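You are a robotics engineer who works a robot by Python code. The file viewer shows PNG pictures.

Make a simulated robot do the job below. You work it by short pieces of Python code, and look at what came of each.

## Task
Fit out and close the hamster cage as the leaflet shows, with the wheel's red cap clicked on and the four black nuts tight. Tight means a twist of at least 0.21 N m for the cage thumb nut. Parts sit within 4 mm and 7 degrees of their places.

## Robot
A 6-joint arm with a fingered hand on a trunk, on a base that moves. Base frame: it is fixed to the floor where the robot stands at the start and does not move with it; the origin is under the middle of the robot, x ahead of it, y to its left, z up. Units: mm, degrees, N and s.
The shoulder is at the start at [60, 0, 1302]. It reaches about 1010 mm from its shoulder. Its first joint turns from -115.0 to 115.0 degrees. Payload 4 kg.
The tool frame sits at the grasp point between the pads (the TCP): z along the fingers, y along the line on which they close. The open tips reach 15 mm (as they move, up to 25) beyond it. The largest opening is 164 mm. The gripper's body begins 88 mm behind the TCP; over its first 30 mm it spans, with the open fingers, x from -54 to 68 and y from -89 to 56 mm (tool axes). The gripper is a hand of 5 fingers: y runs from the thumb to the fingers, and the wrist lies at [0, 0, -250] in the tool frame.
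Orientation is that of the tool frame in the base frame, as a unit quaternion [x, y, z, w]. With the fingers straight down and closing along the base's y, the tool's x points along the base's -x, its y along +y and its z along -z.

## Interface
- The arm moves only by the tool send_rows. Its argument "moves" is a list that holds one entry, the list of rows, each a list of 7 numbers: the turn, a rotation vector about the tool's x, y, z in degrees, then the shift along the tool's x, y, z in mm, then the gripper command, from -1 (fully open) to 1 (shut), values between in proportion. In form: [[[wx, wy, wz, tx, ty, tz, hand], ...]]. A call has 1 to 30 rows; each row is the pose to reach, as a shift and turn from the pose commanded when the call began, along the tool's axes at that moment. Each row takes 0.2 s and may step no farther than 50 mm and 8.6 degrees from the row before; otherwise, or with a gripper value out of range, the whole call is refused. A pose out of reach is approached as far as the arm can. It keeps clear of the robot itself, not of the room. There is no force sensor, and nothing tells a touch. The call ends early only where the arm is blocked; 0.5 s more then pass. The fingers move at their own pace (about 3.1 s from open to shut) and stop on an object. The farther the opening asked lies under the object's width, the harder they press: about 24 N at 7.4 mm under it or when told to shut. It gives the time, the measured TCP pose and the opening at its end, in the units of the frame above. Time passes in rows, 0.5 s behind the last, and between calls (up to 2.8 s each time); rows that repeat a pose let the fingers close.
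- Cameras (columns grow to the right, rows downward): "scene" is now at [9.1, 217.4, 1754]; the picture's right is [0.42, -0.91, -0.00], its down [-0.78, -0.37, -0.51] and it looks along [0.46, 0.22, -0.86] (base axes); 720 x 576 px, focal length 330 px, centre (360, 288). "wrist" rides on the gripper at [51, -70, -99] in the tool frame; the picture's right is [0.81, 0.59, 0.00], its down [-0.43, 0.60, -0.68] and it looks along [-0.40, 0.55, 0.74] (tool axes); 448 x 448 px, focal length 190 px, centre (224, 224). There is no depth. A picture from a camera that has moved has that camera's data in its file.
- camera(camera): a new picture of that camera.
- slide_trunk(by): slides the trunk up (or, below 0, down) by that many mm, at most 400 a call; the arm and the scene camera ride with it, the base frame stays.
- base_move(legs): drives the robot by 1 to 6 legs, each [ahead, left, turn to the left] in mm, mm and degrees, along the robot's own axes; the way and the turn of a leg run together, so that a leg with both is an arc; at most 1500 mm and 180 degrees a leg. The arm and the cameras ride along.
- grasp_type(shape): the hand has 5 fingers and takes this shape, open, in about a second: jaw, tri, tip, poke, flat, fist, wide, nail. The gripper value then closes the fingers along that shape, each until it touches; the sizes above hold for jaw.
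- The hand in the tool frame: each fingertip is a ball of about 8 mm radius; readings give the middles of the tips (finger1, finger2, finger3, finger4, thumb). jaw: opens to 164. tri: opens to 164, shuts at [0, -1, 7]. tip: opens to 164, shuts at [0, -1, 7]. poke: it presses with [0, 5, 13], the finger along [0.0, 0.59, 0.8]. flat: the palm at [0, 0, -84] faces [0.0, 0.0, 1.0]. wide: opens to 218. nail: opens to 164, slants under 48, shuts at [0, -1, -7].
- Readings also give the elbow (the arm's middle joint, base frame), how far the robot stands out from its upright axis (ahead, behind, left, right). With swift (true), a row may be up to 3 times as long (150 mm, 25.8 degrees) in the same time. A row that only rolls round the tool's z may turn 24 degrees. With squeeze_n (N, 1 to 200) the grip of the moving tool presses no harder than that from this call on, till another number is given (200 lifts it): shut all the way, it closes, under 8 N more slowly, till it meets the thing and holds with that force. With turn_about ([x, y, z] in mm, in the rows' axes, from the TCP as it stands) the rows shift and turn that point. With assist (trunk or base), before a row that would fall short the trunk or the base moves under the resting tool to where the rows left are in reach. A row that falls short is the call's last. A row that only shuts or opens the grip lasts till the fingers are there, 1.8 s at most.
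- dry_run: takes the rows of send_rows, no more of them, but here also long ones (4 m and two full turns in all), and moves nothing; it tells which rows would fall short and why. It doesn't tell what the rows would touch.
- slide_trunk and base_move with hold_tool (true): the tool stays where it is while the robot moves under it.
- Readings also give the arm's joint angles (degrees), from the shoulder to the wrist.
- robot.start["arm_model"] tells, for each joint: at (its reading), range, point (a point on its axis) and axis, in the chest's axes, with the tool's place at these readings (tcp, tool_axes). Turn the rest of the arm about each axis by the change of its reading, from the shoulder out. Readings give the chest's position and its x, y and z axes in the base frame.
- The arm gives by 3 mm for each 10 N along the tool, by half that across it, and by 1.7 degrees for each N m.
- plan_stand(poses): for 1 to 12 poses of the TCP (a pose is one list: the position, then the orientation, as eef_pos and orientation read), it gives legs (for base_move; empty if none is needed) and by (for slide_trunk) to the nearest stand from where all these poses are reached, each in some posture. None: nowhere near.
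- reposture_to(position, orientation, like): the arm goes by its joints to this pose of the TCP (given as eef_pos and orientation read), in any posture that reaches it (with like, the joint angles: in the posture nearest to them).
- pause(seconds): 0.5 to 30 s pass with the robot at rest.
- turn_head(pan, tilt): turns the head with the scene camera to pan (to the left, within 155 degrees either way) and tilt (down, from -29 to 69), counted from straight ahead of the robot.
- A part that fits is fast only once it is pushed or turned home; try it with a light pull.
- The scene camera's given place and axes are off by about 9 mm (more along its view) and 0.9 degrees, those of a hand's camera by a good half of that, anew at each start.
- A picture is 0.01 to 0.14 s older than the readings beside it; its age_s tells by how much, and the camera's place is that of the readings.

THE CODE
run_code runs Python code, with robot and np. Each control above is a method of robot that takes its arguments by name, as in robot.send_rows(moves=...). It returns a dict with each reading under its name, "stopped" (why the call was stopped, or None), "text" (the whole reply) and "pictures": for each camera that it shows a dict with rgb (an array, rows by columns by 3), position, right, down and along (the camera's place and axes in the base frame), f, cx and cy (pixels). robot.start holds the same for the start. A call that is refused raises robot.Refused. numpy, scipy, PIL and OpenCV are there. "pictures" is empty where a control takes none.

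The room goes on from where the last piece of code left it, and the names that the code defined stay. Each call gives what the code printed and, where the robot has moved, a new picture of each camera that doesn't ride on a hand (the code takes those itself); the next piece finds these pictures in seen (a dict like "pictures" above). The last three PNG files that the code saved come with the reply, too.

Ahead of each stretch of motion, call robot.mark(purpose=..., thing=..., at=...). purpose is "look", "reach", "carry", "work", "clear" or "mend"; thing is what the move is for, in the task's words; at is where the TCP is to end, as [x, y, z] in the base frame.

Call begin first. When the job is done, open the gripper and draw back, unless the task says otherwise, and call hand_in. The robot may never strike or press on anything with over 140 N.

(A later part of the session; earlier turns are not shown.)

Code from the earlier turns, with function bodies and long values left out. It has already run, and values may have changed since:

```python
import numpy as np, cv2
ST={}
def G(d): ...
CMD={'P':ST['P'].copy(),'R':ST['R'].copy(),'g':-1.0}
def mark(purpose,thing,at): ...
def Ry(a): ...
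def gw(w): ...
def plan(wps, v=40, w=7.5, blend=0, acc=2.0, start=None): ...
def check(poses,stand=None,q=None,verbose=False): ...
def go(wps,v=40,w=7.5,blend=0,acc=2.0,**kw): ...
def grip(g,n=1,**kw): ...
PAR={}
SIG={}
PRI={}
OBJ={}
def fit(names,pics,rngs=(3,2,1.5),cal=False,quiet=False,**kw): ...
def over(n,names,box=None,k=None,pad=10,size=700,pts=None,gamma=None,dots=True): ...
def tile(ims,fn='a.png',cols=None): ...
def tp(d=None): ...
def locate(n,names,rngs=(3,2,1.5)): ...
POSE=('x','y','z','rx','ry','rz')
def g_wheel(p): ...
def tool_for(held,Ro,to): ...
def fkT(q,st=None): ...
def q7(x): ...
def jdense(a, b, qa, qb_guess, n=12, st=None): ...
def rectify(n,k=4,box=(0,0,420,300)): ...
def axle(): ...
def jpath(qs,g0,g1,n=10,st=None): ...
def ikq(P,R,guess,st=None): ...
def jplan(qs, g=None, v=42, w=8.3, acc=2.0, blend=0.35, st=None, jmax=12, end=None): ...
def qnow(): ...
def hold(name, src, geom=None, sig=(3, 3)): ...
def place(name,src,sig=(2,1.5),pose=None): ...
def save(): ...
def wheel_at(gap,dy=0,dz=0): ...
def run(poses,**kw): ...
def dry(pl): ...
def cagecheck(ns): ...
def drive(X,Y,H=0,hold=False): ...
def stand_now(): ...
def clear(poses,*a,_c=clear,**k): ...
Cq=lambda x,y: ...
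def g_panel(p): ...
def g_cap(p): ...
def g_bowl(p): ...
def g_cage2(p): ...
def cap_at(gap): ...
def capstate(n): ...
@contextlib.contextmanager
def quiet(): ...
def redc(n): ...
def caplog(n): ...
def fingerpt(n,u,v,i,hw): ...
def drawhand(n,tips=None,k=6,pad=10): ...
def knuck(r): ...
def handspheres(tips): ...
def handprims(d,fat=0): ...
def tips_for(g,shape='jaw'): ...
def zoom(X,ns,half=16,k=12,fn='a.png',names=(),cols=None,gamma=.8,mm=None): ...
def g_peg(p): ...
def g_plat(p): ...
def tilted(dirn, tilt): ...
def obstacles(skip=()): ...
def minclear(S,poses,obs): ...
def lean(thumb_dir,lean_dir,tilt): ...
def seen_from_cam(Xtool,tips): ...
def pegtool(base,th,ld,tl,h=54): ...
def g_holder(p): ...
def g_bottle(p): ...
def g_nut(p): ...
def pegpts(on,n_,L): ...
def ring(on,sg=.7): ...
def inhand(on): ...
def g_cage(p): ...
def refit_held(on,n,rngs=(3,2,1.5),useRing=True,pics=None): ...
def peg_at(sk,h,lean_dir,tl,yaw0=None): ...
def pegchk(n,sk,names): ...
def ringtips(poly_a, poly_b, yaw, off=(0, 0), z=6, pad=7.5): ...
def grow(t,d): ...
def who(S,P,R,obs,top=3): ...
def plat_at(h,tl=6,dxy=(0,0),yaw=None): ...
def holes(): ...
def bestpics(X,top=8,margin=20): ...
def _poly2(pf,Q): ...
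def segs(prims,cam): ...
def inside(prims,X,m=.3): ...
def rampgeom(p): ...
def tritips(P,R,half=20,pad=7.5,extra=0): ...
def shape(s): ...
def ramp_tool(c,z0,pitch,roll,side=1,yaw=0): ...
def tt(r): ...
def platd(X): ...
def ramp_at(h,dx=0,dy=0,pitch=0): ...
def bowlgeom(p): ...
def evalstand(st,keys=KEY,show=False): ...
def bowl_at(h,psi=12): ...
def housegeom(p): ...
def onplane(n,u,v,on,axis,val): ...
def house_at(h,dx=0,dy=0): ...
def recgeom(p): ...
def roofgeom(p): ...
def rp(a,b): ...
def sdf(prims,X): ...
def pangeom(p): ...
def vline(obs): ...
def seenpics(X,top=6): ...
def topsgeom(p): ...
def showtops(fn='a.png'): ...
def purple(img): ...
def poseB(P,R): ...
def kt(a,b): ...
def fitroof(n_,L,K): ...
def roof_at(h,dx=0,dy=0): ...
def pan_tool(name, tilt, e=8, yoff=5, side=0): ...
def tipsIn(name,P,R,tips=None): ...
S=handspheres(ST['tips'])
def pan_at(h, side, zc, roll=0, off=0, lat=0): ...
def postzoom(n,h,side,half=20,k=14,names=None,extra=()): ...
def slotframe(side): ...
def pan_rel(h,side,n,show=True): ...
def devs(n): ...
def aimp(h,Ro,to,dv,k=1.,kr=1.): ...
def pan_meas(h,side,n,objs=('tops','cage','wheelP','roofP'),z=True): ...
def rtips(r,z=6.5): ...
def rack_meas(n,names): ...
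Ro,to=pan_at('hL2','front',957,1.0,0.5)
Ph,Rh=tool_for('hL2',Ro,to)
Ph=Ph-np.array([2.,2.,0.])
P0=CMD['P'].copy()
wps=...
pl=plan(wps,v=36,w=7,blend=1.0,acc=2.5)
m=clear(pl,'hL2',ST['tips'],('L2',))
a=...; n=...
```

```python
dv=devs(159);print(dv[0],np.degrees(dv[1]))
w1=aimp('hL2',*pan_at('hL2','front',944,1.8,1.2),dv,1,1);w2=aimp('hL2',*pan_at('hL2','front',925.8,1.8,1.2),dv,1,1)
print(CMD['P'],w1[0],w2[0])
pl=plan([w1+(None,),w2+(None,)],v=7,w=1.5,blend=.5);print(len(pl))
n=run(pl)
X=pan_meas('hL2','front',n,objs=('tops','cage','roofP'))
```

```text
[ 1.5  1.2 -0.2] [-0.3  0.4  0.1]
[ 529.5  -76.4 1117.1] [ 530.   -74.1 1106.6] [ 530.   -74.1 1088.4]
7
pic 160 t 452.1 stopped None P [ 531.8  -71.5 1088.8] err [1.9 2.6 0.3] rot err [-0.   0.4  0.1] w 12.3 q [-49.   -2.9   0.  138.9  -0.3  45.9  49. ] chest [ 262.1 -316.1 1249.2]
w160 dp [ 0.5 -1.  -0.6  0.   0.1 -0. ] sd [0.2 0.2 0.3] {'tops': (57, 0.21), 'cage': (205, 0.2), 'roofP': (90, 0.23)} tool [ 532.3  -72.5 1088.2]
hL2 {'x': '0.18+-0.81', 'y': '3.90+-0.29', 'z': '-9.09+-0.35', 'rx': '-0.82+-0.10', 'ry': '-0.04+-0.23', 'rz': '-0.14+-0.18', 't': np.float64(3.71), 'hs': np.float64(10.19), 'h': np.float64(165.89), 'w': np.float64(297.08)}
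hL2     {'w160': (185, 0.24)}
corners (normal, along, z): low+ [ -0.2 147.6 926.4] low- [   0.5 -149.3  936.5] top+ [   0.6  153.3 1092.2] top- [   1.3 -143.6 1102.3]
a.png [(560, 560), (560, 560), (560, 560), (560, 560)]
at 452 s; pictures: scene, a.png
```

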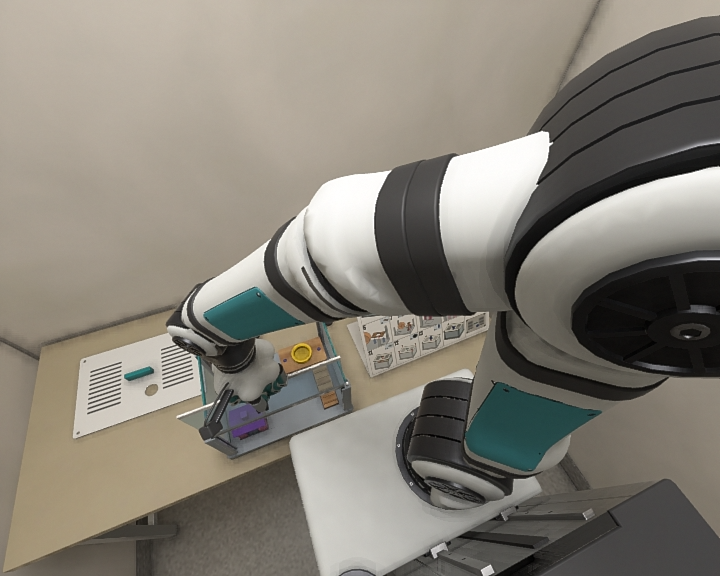

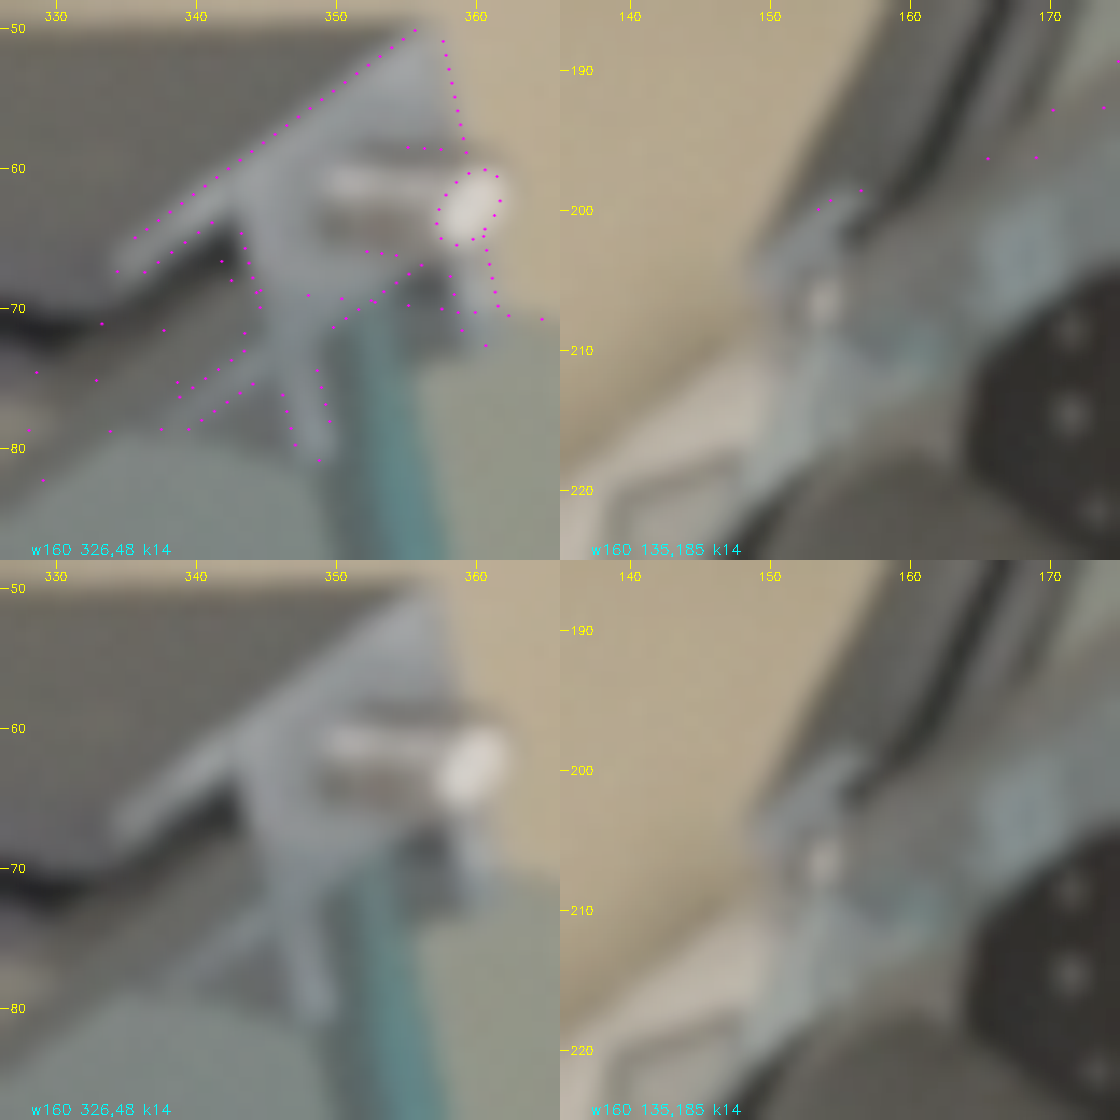

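```python
fit(['hL2'],['w158','w159','w160'],(2,1.5),only=POSE);pan_rel('hL2','front',160)
dv=devs(160);print(dv[0],np.degrees(dv[1]))
wa=aimp('hL2',*pan_at('hL2','front',924.5,1.7,-2.7,-.2),dv,1,1)
wb=aimp('hL2',*pan_at('hL2','front',921,0.2,-2.7,-.2),dv,1,1)
wc=aimp('hL2',*pan_at('hL2','front',908,0,-1.3,-.2),dv,1,1)
print(CMD['P'],wa[0],wb[0],wc[0])
pl=plan([wa+(None,.5),wb+(None,.6),wc+(None,)],v=5,w=.8,acc=1,blend=.3);print(len(pl))
n=run(pl)
X=pan_meas('hL2','front',n,objs=('tops','cage','roofP'))
```

```text
hL2 {'x': '0.23+-0.54', 'y': '3.77+-0.27', 'z': '-8.85+-0.31', 'rx': '-0.92+-0.08', 'ry': '-0.04+-0.15', 'rz': '-0.02+-0.10', 't': np.float64(3.71), 'hs': np.float64(10.19), 'h': np.float64(165.89), 'w': np.float64(297.08)}
hL2     {'w158': (189, 0.28), 'w159': (185, 0.32), 'w160': (185, 0.34)}
corners (normal, along, z): low+ [  0.2 147.7 926.1] low- [   0.3 -149.2  936.2] top+ [   0.8  153.3 1091.9] top- [   0.8 -143.6 1102. ]
[ 2.3  1.6 -0.2] [-0.   0.5  0.1]
[ 530.   -74.1 1088.4] [ 529.   -71.2 1086.2] [ 529.1  -75.4 1078.8] [ 529.1  -77.3 1065.3]
9
pic 161 t 456.5 stopped None P [ 530.5  -74.  1064.8] err [ 1.4  3.4 -0.5] rot err [-0.3  0.5  0.1] w 12.3 q [-48.1  -0.9   0.  141.3   1.2  40.2  46.9] chest [ 262.1 -316.1 1249.2]
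w161 dp [-0.1 -1.4 -0.8  0.   0.   0. ] sd [0.2 0.2 0.3] {'tops': (68, 0.19), 'cage': (205, 0.15), 'roofP': (99, 0.22)} tool [ 530.4  -75.4 1064. ]
hL2 {'x': '-0.68+-0.81', 'y': '3.82+-0.29', 'z': '-8.36+-0.41', 'rx': '-1.14+-0.10', 'ry': '0.42+-0.27', 'rz': '-0.21+-0.18', 't': np.float64(3.71), 'hs': np.float64(10.19), 'h': np.float64(165.89), 'w': np.float64(297.08)}
hL2     {'w161': (178, 0.16)}
corners (normal, along, z): low+ [ -1.2 149.9 906.9] low- [  -0.1 -147.2  905.9] top+ [  -1.7  149.4 1072.8] top- [  -0.6 -147.7 1071.8]
a.png [(560, 560), (560, 560), (560, 560), (560, 560)]
at 457 s; pictures: scene, a.png
```

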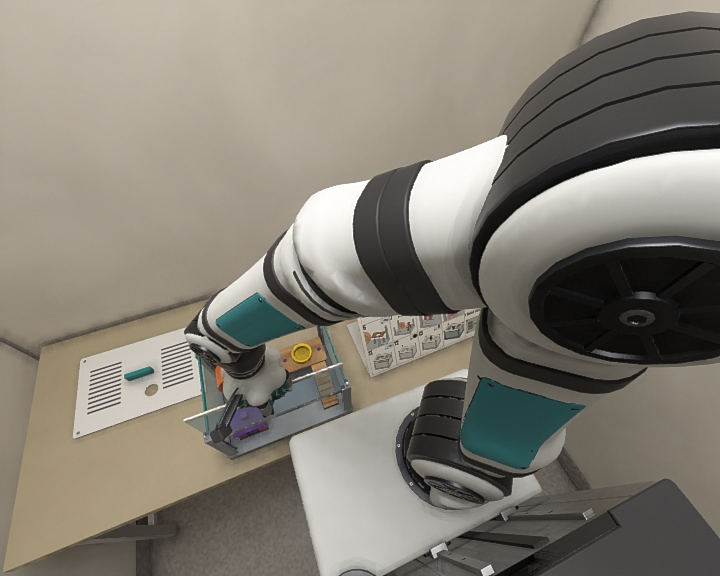

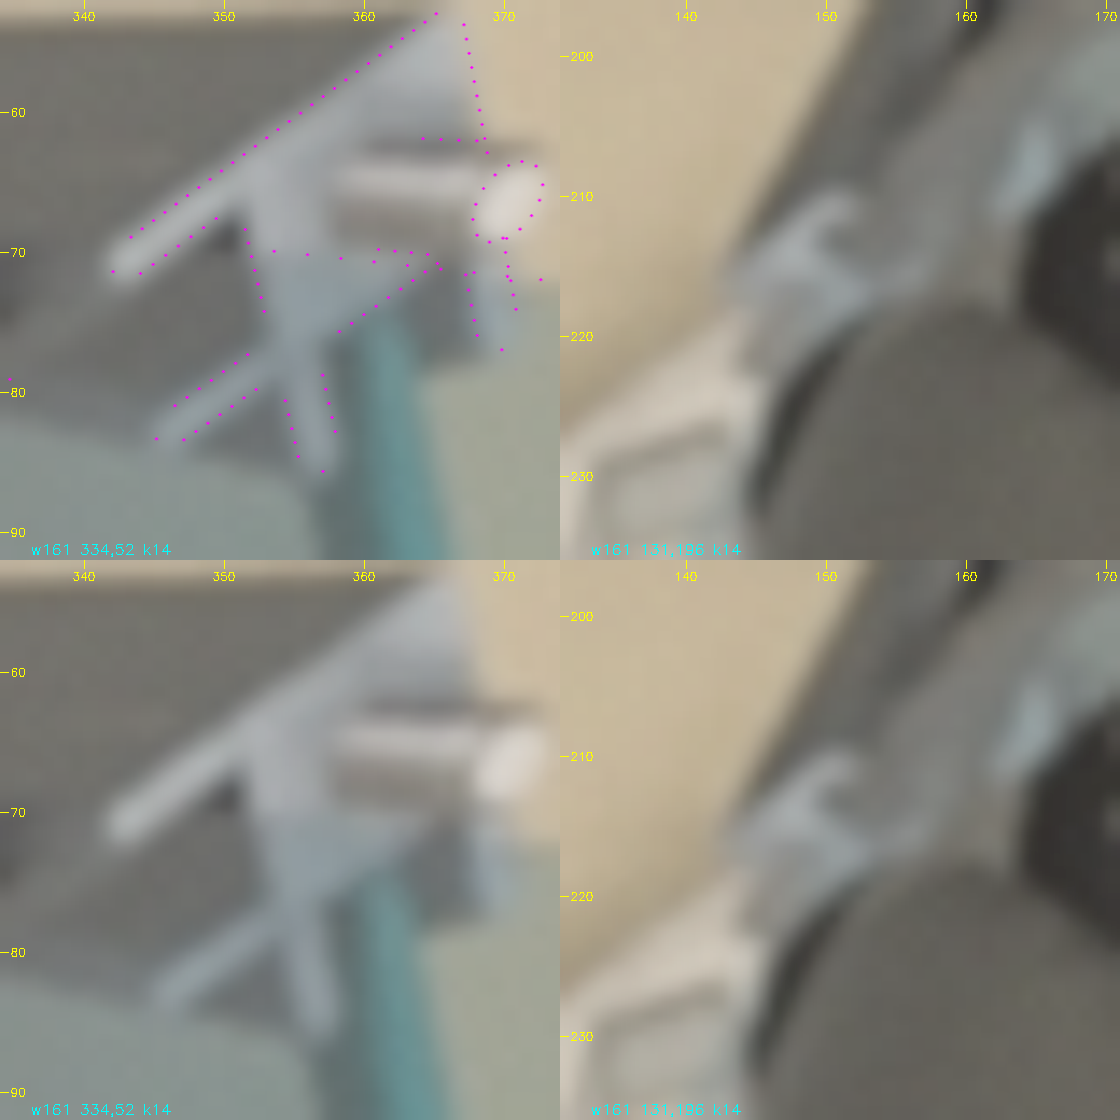

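```python
fit(['hL2'],['w158','w159','w160','w161'],(2,1.5),only=POSE,quiet=True);pan_rel('hL2','front',161)
dv=devs(161);print(dv[0],np.degrees(dv[1]))
wa=aimp('hL2',*pan_at('hL2','front',775,0,-.6),dv,.85,1)
wb=aimp('hL2',*pan_at('hL2','front',761.5,0,-.6),dv,.85,1)
print(CMD['P'],wa[0],wb[0])
pl=plan([wa+(None,),wb+(None,.35)],v=18,w=1.,acc=2,blend=.5);print(len(pl));ok=dry(pl);check(pl)
m=clear(pl,None,rtips(30),('L2',))
if m>10 and ok:
    n=run(pl)
    print(ST['tips'])
    X=pan_meas('hL2','front',n,objs=('tops','cage','roofP'),z=False)
    a=over('w%d'%n,['hL2','tops'],(60,0,448,300),2.6,gamma=.8);tile([a],'a.png')
```

```text
corners (normal, along, z): low+ [ -1.4 149.4 906.6] low- [  -1.  -147.7  907.4] top+ [  -1.5  149.9 1072.4] top- [  -1.1 -147.2 1073.2]
[ 1.3  1.9 -1.3] [-0.3  0.5  0.1]
[ 529.1  -77.3 1065.3] [530.6 -77.7 933.2] [530.6 -77.7 919.7]
12
dry: ['every row is in reach']
12 rows; max err 0.0 qmin [-47.8  -0.7 141.4   1.   13.7  44.2] qmax [-47.4  24.9 143.1   3.2  38.7  46.8] max step 3.3338955017053244 end [-47.4  24.9 141.4   3.2  13.7  44.2]
clear: all > 25
pic 162 t 463.1 stopped None P [532.  -75.8 922.1] err [1.4 2.  2.4] rot err [-0.1  0.4  0.1] w 12.3 q [-47.7  24.4   0.  141.2   3.6  14.6  43.9] chest [ 262.7 -314.7 1248.7]
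[[ 8.1 -3.2  3.4]
 [ 6.1 11.1  3.3]
 [-6.  10.6  2.7]
 [-7.5 -3.6  3.5]
 [ 0.  -7.9  3.5]]
w162 dp [-0.1 -0.3 -1.3 -0.   0.   0. ] sd [0.1 0.2 0.2] {'tops': (2, 0.67), 'cage': (197, 0.23), 'roofP': (131, 0.22)} tool [531.9 -76.  920.9]
hL2 {'x': '-2.87+-3.00', 'y': '3.87+-0.30', 'z': '-8.15+-0.46', 'rx': '-1.51+-0.14', 'ry': '2.35+-0.46', 'rz': '-1.98+-0.33', 't': np.float64(3.71), 'hs': np.float64(10.19), 'h': np.float64(165.89), 'w': np.float64(297.08)}
hL2     {'w162': (135, 0.39)}
corners (normal, along, z): low+ [ -3.1 153.6 769.7] low- [   6.9 -143.1  756.7] top+ [ -4.6 146.2 935.4] top- [   5.4 -150.4  922.4]
a.png [(1008, 780)]
at 463 s; pictures: scene, a.png
```

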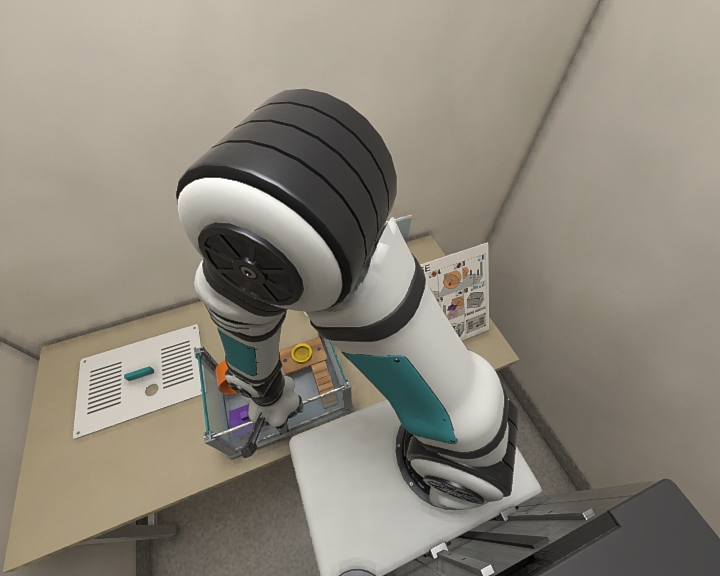

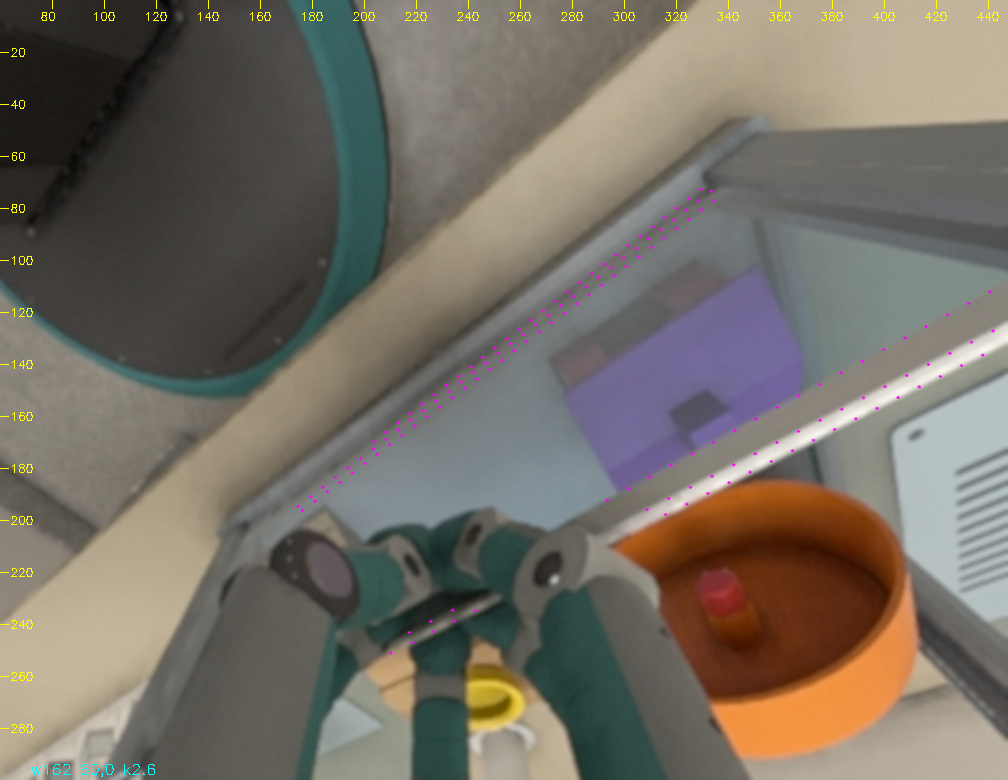

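```python
mark('clear','long wall panel',CMD['P']+[0,0,50])
n=grip(gw(42),1)
print(ST['tips'])
place('L2P','hL2',pose=pan_at('hL2','front',763,0,0))
OBJ['L2P'].pics=[n,999]
locate(n,['cage','roofP'])
locate('s%d'%n,['cage','lid','tops'])
a=over('w%d'%n,['L2P'],(120,30,448,300),2.8,gamma=.8);b=over('s%d'%n,['L2P','S2P','S1P'],(185,330,365,470),5.4,gamma=.8);tile([a,b],'a.png',2)
```

```text
pic 163 t 464.5 stopped None P [532.3 -77.1 921.2] err [1.7 0.7 1.5] rot err [-0.2  0.4  0.1] w 42.9 q [-47.5  24.5   0.  141.3   3.6  14.6  43.7] chest [ 262.7 -314.9 1248.7]
[[ 28.1  -9.    6.3]
 [ 17.8  23.6   6.8]
 [-17.9  23.6   6.1]
 [-27.9  -8.2   5.7]
 [  0.4 -28.7   6.9]]
w163 dp [ 0.2 -0.5 -0.6 -0.   0.   0. ] sd [0.2 0.2 0.2] {'cage': (165, 0.22), 'roofP': (117, 0.28)} tool [532.5 -77.5 920.5]
s163 dp [ 0.6 -0.3 -0.2 -0.  -0.   0.1] sd [0.6 0.5 0.7] {'cage': (73, 0.33), 'lid': (115, 0.13), 'tops': (31, 0.22)} tool [532.5 -77.5 920.5]
a.png [(918, 756), (972, 756)]
at 465 s; pictures: scene, a.png
```

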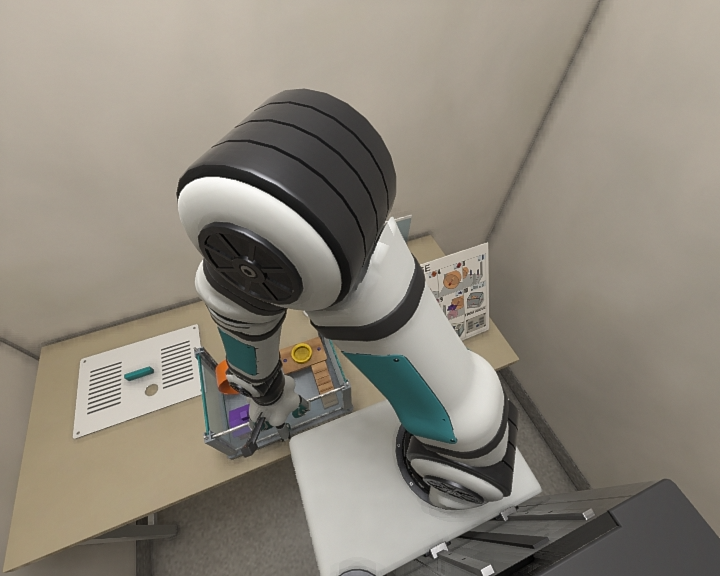

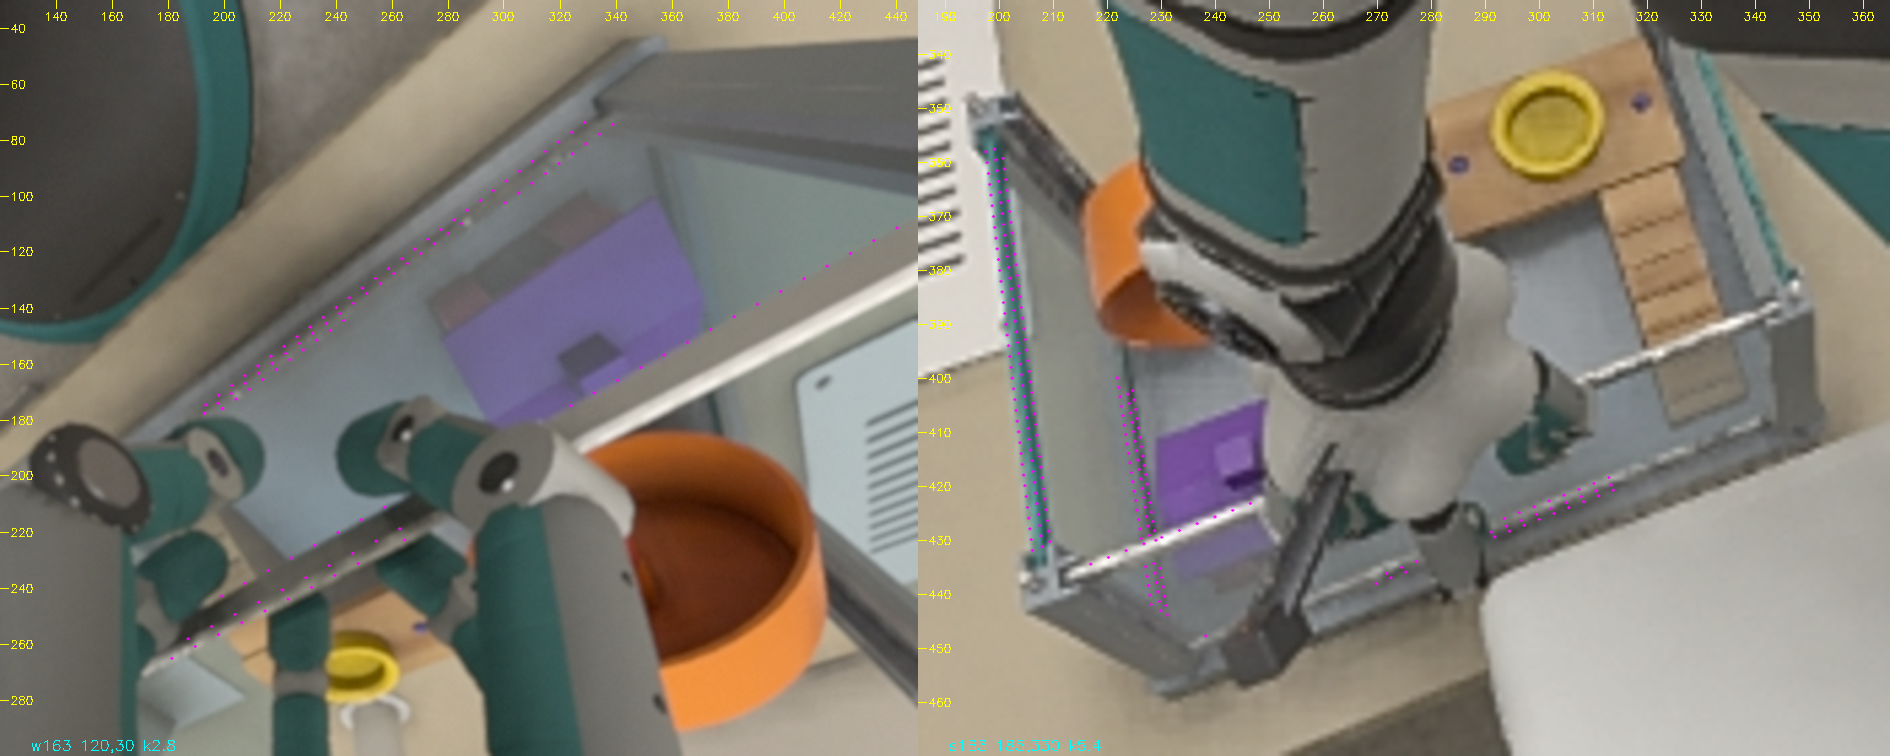

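```python
print(OBJ['L1'].pose(),OBJ['wall'].pose())
for r in (26,24,18,12):
    for tilt in (10,14,18,22,26):
        Pg,Rg=pan_tool('L1',tilt,11,5.5 if r>20 else 3.8);print(r,tilt,Pg,who(handspheres(rtips(r)),Pg,Rg,obstacles(skip=('L1',)),3),who(handspheres(rtips(r)),Pg,Rg,{'L1':obstacles()['L1']},4) if r>20 else '')
S=handspheres(rtips(26));print(S if not isinstance(S,tuple) else [np.round(s,0) for s in S])
```

```text
(array([[ 1., -0., -0.],
       [ 0.,  1.,  0.],
       [ 0., -0.,  1.]]), array([1021.3, -489.9,  913.7])) (array([[ 1., -0.,  0.],
       [ 0.,  1.,  0.],
       [ 0.,  0.,  1.]]), array([1054.6,    0. ,  739.4]))
Traceback (most recent call last):
  File "code264", line 4, in <module>
    Pg,Rg=pan_tool('L1',tilt,11,5.5 if r>20 else 3.8);print(r,tilt,Pg,who(handspheres(rtips(r)),Pg,Rg,obstacles(skip=('L1',)),3),who(handspheres(rtips(r)),Pg,Rg,{'L1':obstacles()['L1']},4) if r>20 else '')
                                                                                                                                                                       ~~~~~~~~~~~^^^^^^
TypeError: list indices must be integers or slices, not str
at 465 s; pictures: none, as the robot has not moved
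```

```python
oL=[o for o in obstacles() if o[0]=='L1']
for r in (26,24,18,12):
    for tilt in (10,14,18,22,26):
        Pg,Rg=pan_tool('L1',tilt,11,5.5 if r>20 else 3.8);print(r,tilt,Pg,who(handspheres(rtips(r)),Pg,Rg,obstacles(skip=('L1',)),2),who(handspheres(rtips(r)),Pg,Rg,oL,4) if r>20 else '')
S=handspheres(rtips(26));print(S if not isinstance(S,tuple) else [np.round(s,0) for s in S])
```

```text
26 10 [1015.2 -489.9  906.1] [(('wall', 11), -3.1), (('wall', 12), -2.8)] [(('L1', 3), 3.1), (('L1', 0), 3.1), (('L1', 1), 6.6), (('L1', 2), 6.6)]
26 14 [1015.  -490.   905.7] [(('wall', 11), 0.5), (('wall', 12), 0.9)] [(('L1', 3), 2.8), (('L1', 0), 2.8), (('L1', 1), 6.4), (('L1', 2), 6.4)]
26 18 [1014.8 -490.   905.2] [(('wall', 11), 4.4), (('wall', 12), 4.7)] [(('L1', 3), 2.4), (('L1', 0), 2.4), (('L1', 1), 6.2), (('L1', 2), 6.2)]
26 22 [1014.7 -490.   904.7] [(('wall', 11), 8.3), (('wall', 12), 8.6)] [(('L1', 0), 2.0), (('L1', 3), 2.0), (('L1', 1), 5.8), (('L1', 2), 5.8)]
26 26 [1014.6 -490.   904.3] [(('wall', 1), 11.4), (('wall', 2), 11.7)] [(('L1', 3), 1.6), (('L1', 0), 1.6), (('L1', 1), 5.4), (('L1', 2), 5.4)]
24 10 [1015.2 -489.9  906.1] [(('wall', 11), -2.3), (('wall', 12), -1.9)] [(('L1', 3), 2.5), (('L1', 0), 2.5), (('L1', 2), 5.0), (('L1', 1), 5.0)]
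24 14 [1015.  -490.   905.7] [(('wall', 11), 1.4), (('wall', 12), 1.7)] [(('L1', 3), 2.2), (('L1', 0), 2.2), (('L1', 2), 4.9), (('L1', 1), 4.9)]
24 18 [1014.8 -490.   905.2] [(('wall', 11), 5.1), (('wall', 12), 5.5)] [(('L1', 3), 1.9), (('L1', 0), 1.9), (('L1', 2), 4.6), (('L1', 1), 4.6)]
24 22 [1014.7 -490.   904.7] [(('wall', 11), 9.0), (('wall', 12), 9.4)] [(('L1', 3), 1.5), (('L1', 0), 1.5), (('L1', 2), 4.3), (('L1', 1), 4.3)]
24 26 [1014.6 -490.   904.3] [(('wall', 1), 12.7), (('wall', 2), 12.9)] [(('L1', 3), 1.0), (('L1', 0), 1.0), (('L1', 1), 3.9), (('L1', 2), 3.9)]
18 10 [1016.9 -489.9  906.4] [(('wall', 11), -1.3), (('wall', 12), -1.0)] 
18 14 [1016.7 -489.9  906.1] [(('wall', 11), 2.2), (('wall', 12), 2.6)] 
18 18 [1016.4 -489.9  905.8] [(('wall', 11), 5.9), (('wall', 12), 6.2)] 
18 22 [1016.2 -489.9  905.4] [(('wall', 11), 9.7), (('wall', 12), 10.0)] 
18 26 [1016.1 -489.9  905. ] [(('wall', 11), 13.6), (('wall', 12), 13.9)] 
12 10 [1016.9 -489.9  906.4] [(('wall', 11), 1.4), (('wall', 12), 1.7)] 
12 14 [1016.7 -489.9  906.1] [(('wall', 11), 4.9), (('wall', 12), 5.2)] 
12 18 [1016.4 -489.9  905.8] [(('wall', 11), 8.4), (('wall', 12), 8.7)] 
12 22 [1016.2 -489.9  905.4] [(('wall', 11), 12.1), (('wall', 12), 12.4)] 
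12 26 [1016.1 -489.9  905. ] [(('wall', 11), 15.8), (('wall', 12), 16.1)] 
[[  43.7  -14.2  -88.    10.5   10. ]
 [  45.   -14.6  -82.7   10.5   10. ]
 [  46.3  -15.   -77.4   10.5   10. ]
 ...
 [  25.6  -35.6 -129.4   10.     7. ]
 [  22.8  -31.8 -132.2   10.     7. ]
 [  20.   -28.  -135.    10.     7. ]]
at 465 s; pictures: none, as the robot has not moved
```

```python
Pg,Rg=pan_tool('L1',21,11.5,5.5)
P0=CMD['P'].copy();R0_=CMD['R']
Ph=Pg+[-3,0,34]-np.array([3,1.,-1.5])
wps=[(P0+[0,0,42],None,None,.6),([620,-90,1025],None,None),([820,-190,1050],Ry(-10)@R0_,gw(36)),([965,-420,1015],Rg,None),(Ph+[-8,0,28],Rg,None,.8),(Ph,Rg,None,.5)]
pl=plan(wps,v=44,w=7.5,blend=1.2);check(pl)
m=clear(pl,None,rtips(29),())
if dry(pl) and m>2:
    mark('reach','last long wall panel',Pg)
    n=run(pl)
    locate(n,['L1'])
    Pa,Ra=tp('w%d'%n);print(tipsIn('L1',Pa,Ra))
    a=over('w%d'%n,['L1','wall'],(60,0,448,340),2.8,gamma=.8);tile([a],'a.png')
```

```text
22 rows; max err 0.0 qmin [-47.4  12.8  81.5  -3.5  14.6 -28.9] qmax [ 17.1  53.3 142.4  14.2  34.5  44.7] max step 6.205129744431067 end [ 17.1  53.3  81.5  14.2  25.1 -28.9]
clear: L2P/f1 3.2@0.5, L2P/f4 3.2@0.5, L2P/f3 9.6@0, L2P/f2 9.7@0, wall/k2 12.2@21, wall/k3 12.5@21, wall/f2 13.0@21, wall/f3 13.3@21, L1/f1 15.9@21, L1/f4 15.9@21, L1/f2 23.4@21, L1/f3 23.4@21, L2P/th 24.8@1.5
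dry: ['every row is in reach']
pic 164 t 470.1 stopped None P [1013.3 -490.1  938.9] err [ 4.6  0.9 -1. ] rot err [-0.2  0.4  0.2] w 35.1 q [ 16.7  53.2   0.   81.4  13.3  25.4 -27.9] chest [ 265.1 -318.1 1249. ]
w164 dp [ 1.1 -0.4 -0.4 -0.  -0.1 -0. ] sd [0.2 0.2 0.2] {'L1': (137, 0.45)} tool [1014.4 -490.5  938.5]
[[-12.2  22.8  14.8]
 [ 15.1  15.   26.4]
 [ 14.6 -15.6  25.8]
 [-11.8 -26.5  15. ]
 [-28.2  -0.8   8.4]]
a.png [(1086, 951)]
at 470 s; pictures: scene, a.png
```

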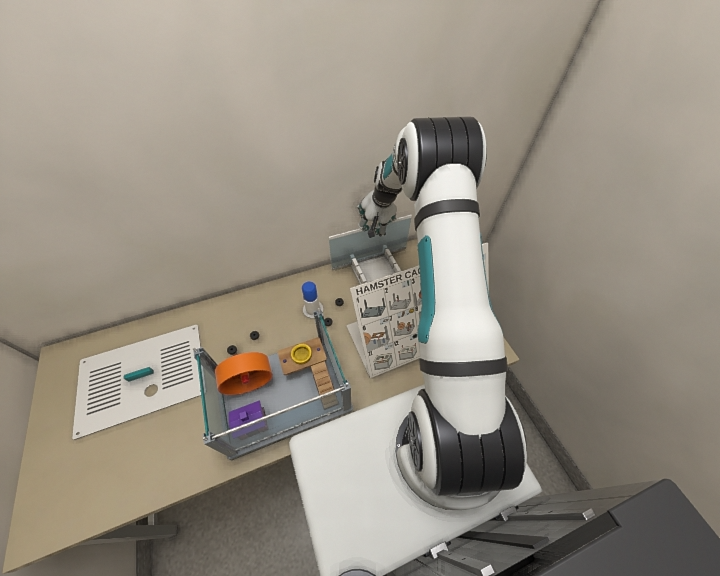

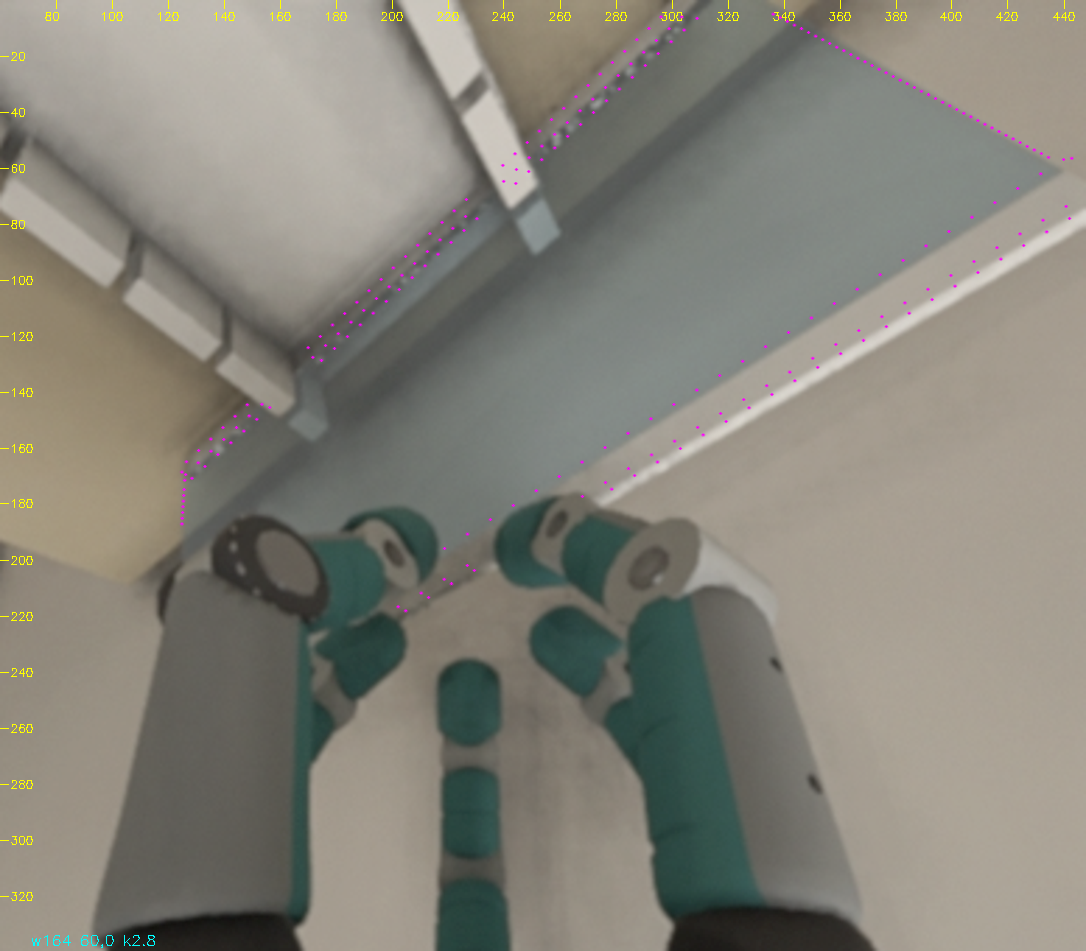

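```python
d=G('w164');print({k:(v if np.size(v)<10 else np.shape(v)) for k,v in d.items()})
print([k for k in PAR if 'w164' in k or '164' in k])
print(OBJ['rack'].keys, OBJ['L1'].keys,{k:(PRI[k],SIG[k]) for k in OBJ['L1'].keys.values() if k in PRI})
```

```text
{'rgb': (448, 448, 3), 'f': 190.0, 'cx': 224.0, 'cy': 224.0, 'cam': 'wrist', 'p0': array([ 912.4, -441.1, 1005.8]), 'R0': array([[ 0.5,  0.3,  0.8],
       [ 0.8, -0.4, -0.4],
       [ 0.2,  0.9, -0.5]]), 'P': array([1012.3, -489.1,  938.6]), 'R': array([[-0. ,  0.9,  0.4],
       [ 1. ,  0. , -0. ],
       [-0. ,  0.4, -0.9]]), 'tips': (5, 3), 'chest': array([ 265.1, -318.1, 1249. ]), 'q': array([ 16.7,  53.2,   0. ,  81.4,  13.3,  25.4, -27.9]), 'head': array([-22.,  55.]), 'xyh': array([402.4, -80.3,  39.6]), 'cmdP': array([1008.7, -491. ,  939.9]), 'cmdR': array([[-0. ,  0.9,  0.4],
       [ 1. ,  0. , -0. ],
       [-0. ,  0.4, -0.9]]), 'name': 'w164', 'P0': array([1013.3, -490.1,  938.9]), 'Rt': array([[-0. ,  0.9,  0.4],
       [ 1. ,  0. , -0. ],
       [-0. ,  0.4, -0.9]]), 'Peef': array([1012.3, -489.1,  938.6]), 'Pcam': array([1014.3, -491.1,  939.2]), 'fl': (3, 448, 448)}
['w164.dx', 'w164.dy', 'w164.dz', 'w164.da', 'w164.db', 'w164.dc', 's164.dx', 's164.dy', 's164.dz', 's164.da', 's164.db', 's164.dc']
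{'x': 'rack.x', 'y': 'rack.y', 'z': 'rack.z', 'rx': 'rack.rx', 'ry': 'rack.ry', 'rz': 'rack.rz'} {'x': 'L1.x', 'y': 'L1.y', 'z': 'L1.z', 'rx': 'L1.rx', 'ry': 'L1.ry', 'rz': 'L1.rz', 't': 'S2.t', 'hs': 'S2.hs', 'h': 'S2.h', 'w': 'L2.w'} {'L1.x': (1024.4, 3), 'L1.y': (-490.5, 3), 'L1.z': (913.5, 1.5), 'L1.rx': (0.0, 0.3), 'L1.ry': (0.0, 2), 'L1.rz': (1.0, 1.5), 'S2.t': (4.0, 1), 'S2.hs': (10.0, 3), 'S2.h': (168, 3), 'L2.w': (299.0, 3)}
at 470 s; pictures: none, as the robot has not moved
```

```python
for k in ('dx','dy','dz','da','db','dc'): PAR['w164.'+k]=0.
PAR['w164.dz']=-1.
a=over('w164',['L1'],(100,0,448,230),3,gamma=.8)
PAR['L1.x']=1024.0
fit(['L1'],['w164'],(3,2,1.5),only=POSE)
b=over('w164',['L1'],(100,0,448,230),3,gamma=.8)
c=over('w158',['L1'],(100,40,448,270),3,gamma=.8);d=over('w154',['L1'],(100,40,448,270),3,gamma=.8)
tile([a,b,c,d],'a.png',2)
Pa,Ra=tp('w164');print(Pa,tipsIn('L1',Pa,Ra))
```

```text
L1 {'x': '1020.24+-1.33', 'y': '-494.30+-1.95', 'z': '916.13+-1.00', 'rx': '-0.08+-0.19', 'ry': '-1.70+-0.31', 'rz': '0.69+-0.21', 't': np.float64(3.71), 'hs': np.float64(10.19), 'h': np.float64(165.89), 'w': np.float64(297.08)}
L1     {'w164': (128, 0.42)}
a.png [(1044, 690), (1044, 690), (1044, 690), (1044, 690)]
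[1013.3 -490.1  937.9] [[-12.   27.7  11.9]
 [ 15.5  19.8  23. ]
 [ 15.  -10.8  22.6]
 [-11.7 -21.6  12.3]
 [-28.1   4.1   5.9]]
at 470 s; pictures: none, as the robot has not moved
```

View /workdir/runs/start0/a.png

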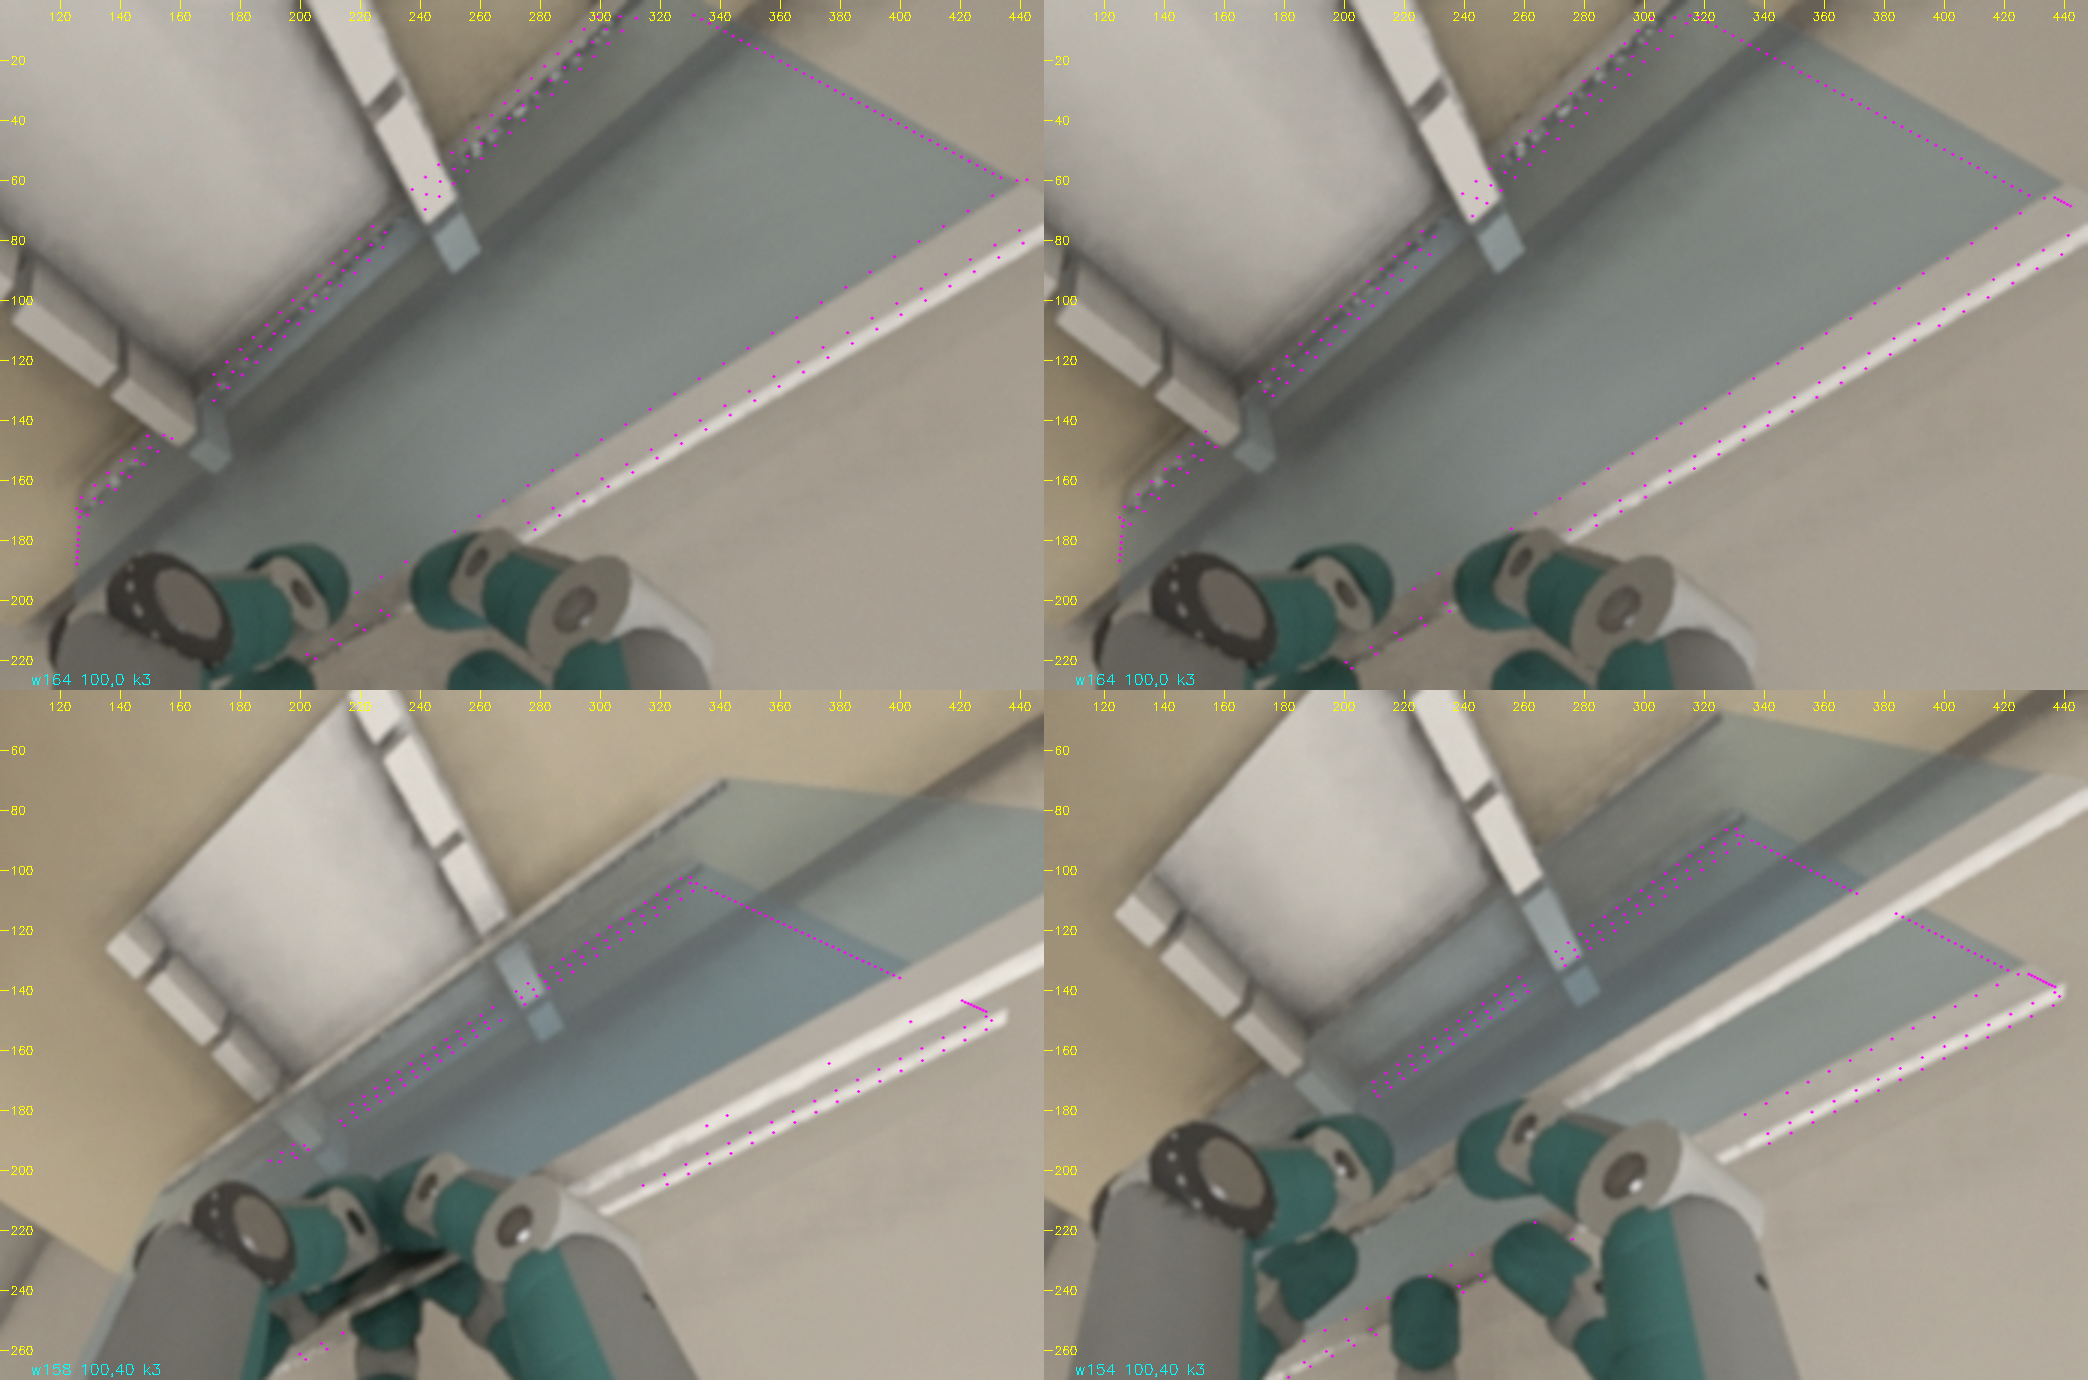

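```python
for k,v in zip(('x','y','z','rx','ry','rz'),(1022.3,-488.8,913.3,0,-0.7,0.6)): PAR['L1.'+k]=PRI['L1.'+k]=v
SIG['L1.z']=.5;SIG['L1.rx']=.15
fit(['L1'],['w164'],(2,1.5,1.2),only=POSE)
fit(['L1'],['w164','w154','w155'],(2,1.5,1.2),pp=True,fix=['S2.t','S2.h','S2.hs'])
b=over('w164',['L1'],(100,0,448,230),3,gamma=.8);d=over('w154',['L1'],(100,40,448,270),3,gamma=.8)
tile([b,d],'b.png',2)
Pa,Ra=tp('w164');print(Pa,tipsIn('L1',Pa,Ra))
```

```text
L1 {'x': '1023.73+-0.63', 'y': '-487.95+-0.59', 'z': '913.47+-0.43', 'rx': '0.10+-0.14', 'ry': '-0.42+-0.20', 'rz': '1.01+-0.20', 't': np.float64(3.71), 'hs': np.float64(10.19), 'h': np.float64(165.89), 'w': np.float64(297.08)}
L1     {'w164': (137, 0.51)}
Traceback (most recent call last):
  File "code269", line 4, in <module>
    fit(['L1'],['w164','w154','w155'],(2,1.5,1.2),pp=True,fix=['S2.t','S2.h','S2.hs'])
    ~~~^^^^^^^^^^^^^^^^^^^^^^^^^^^^^^^^^^^^^^^^^^^^^^^^^^^^^^^^^^^^^^^^^^^^^^^^^^^^^^^
TypeError: 'bool' object is not iterable
at 470 s; pictures: none, as the robot has not moved
```

```python
b=over('w164',['L1'],(240,0,448,200),5,gamma=.8);d=over('w164',['L1'],(110,110,260,230),7,gamma=.8)
tile([b,d],'b.png',2)
Pa,Ra=tp('w164');print(Pa,tipsIn('L1',Pa,Ra))
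```

```text
b.png [(1040, 1000), (1050, 840)]
[1013.3 -490.1  937.9] [[-15.6  21.5  14.3]
 [ 11.6  13.5  26. ]
 [ 10.8 -17.1  25.6]
 [-15.7 -27.8  14.8]
 [-31.8  -2.    8. ]]
at 470 s; pictures: none, as the robot has not moved
```

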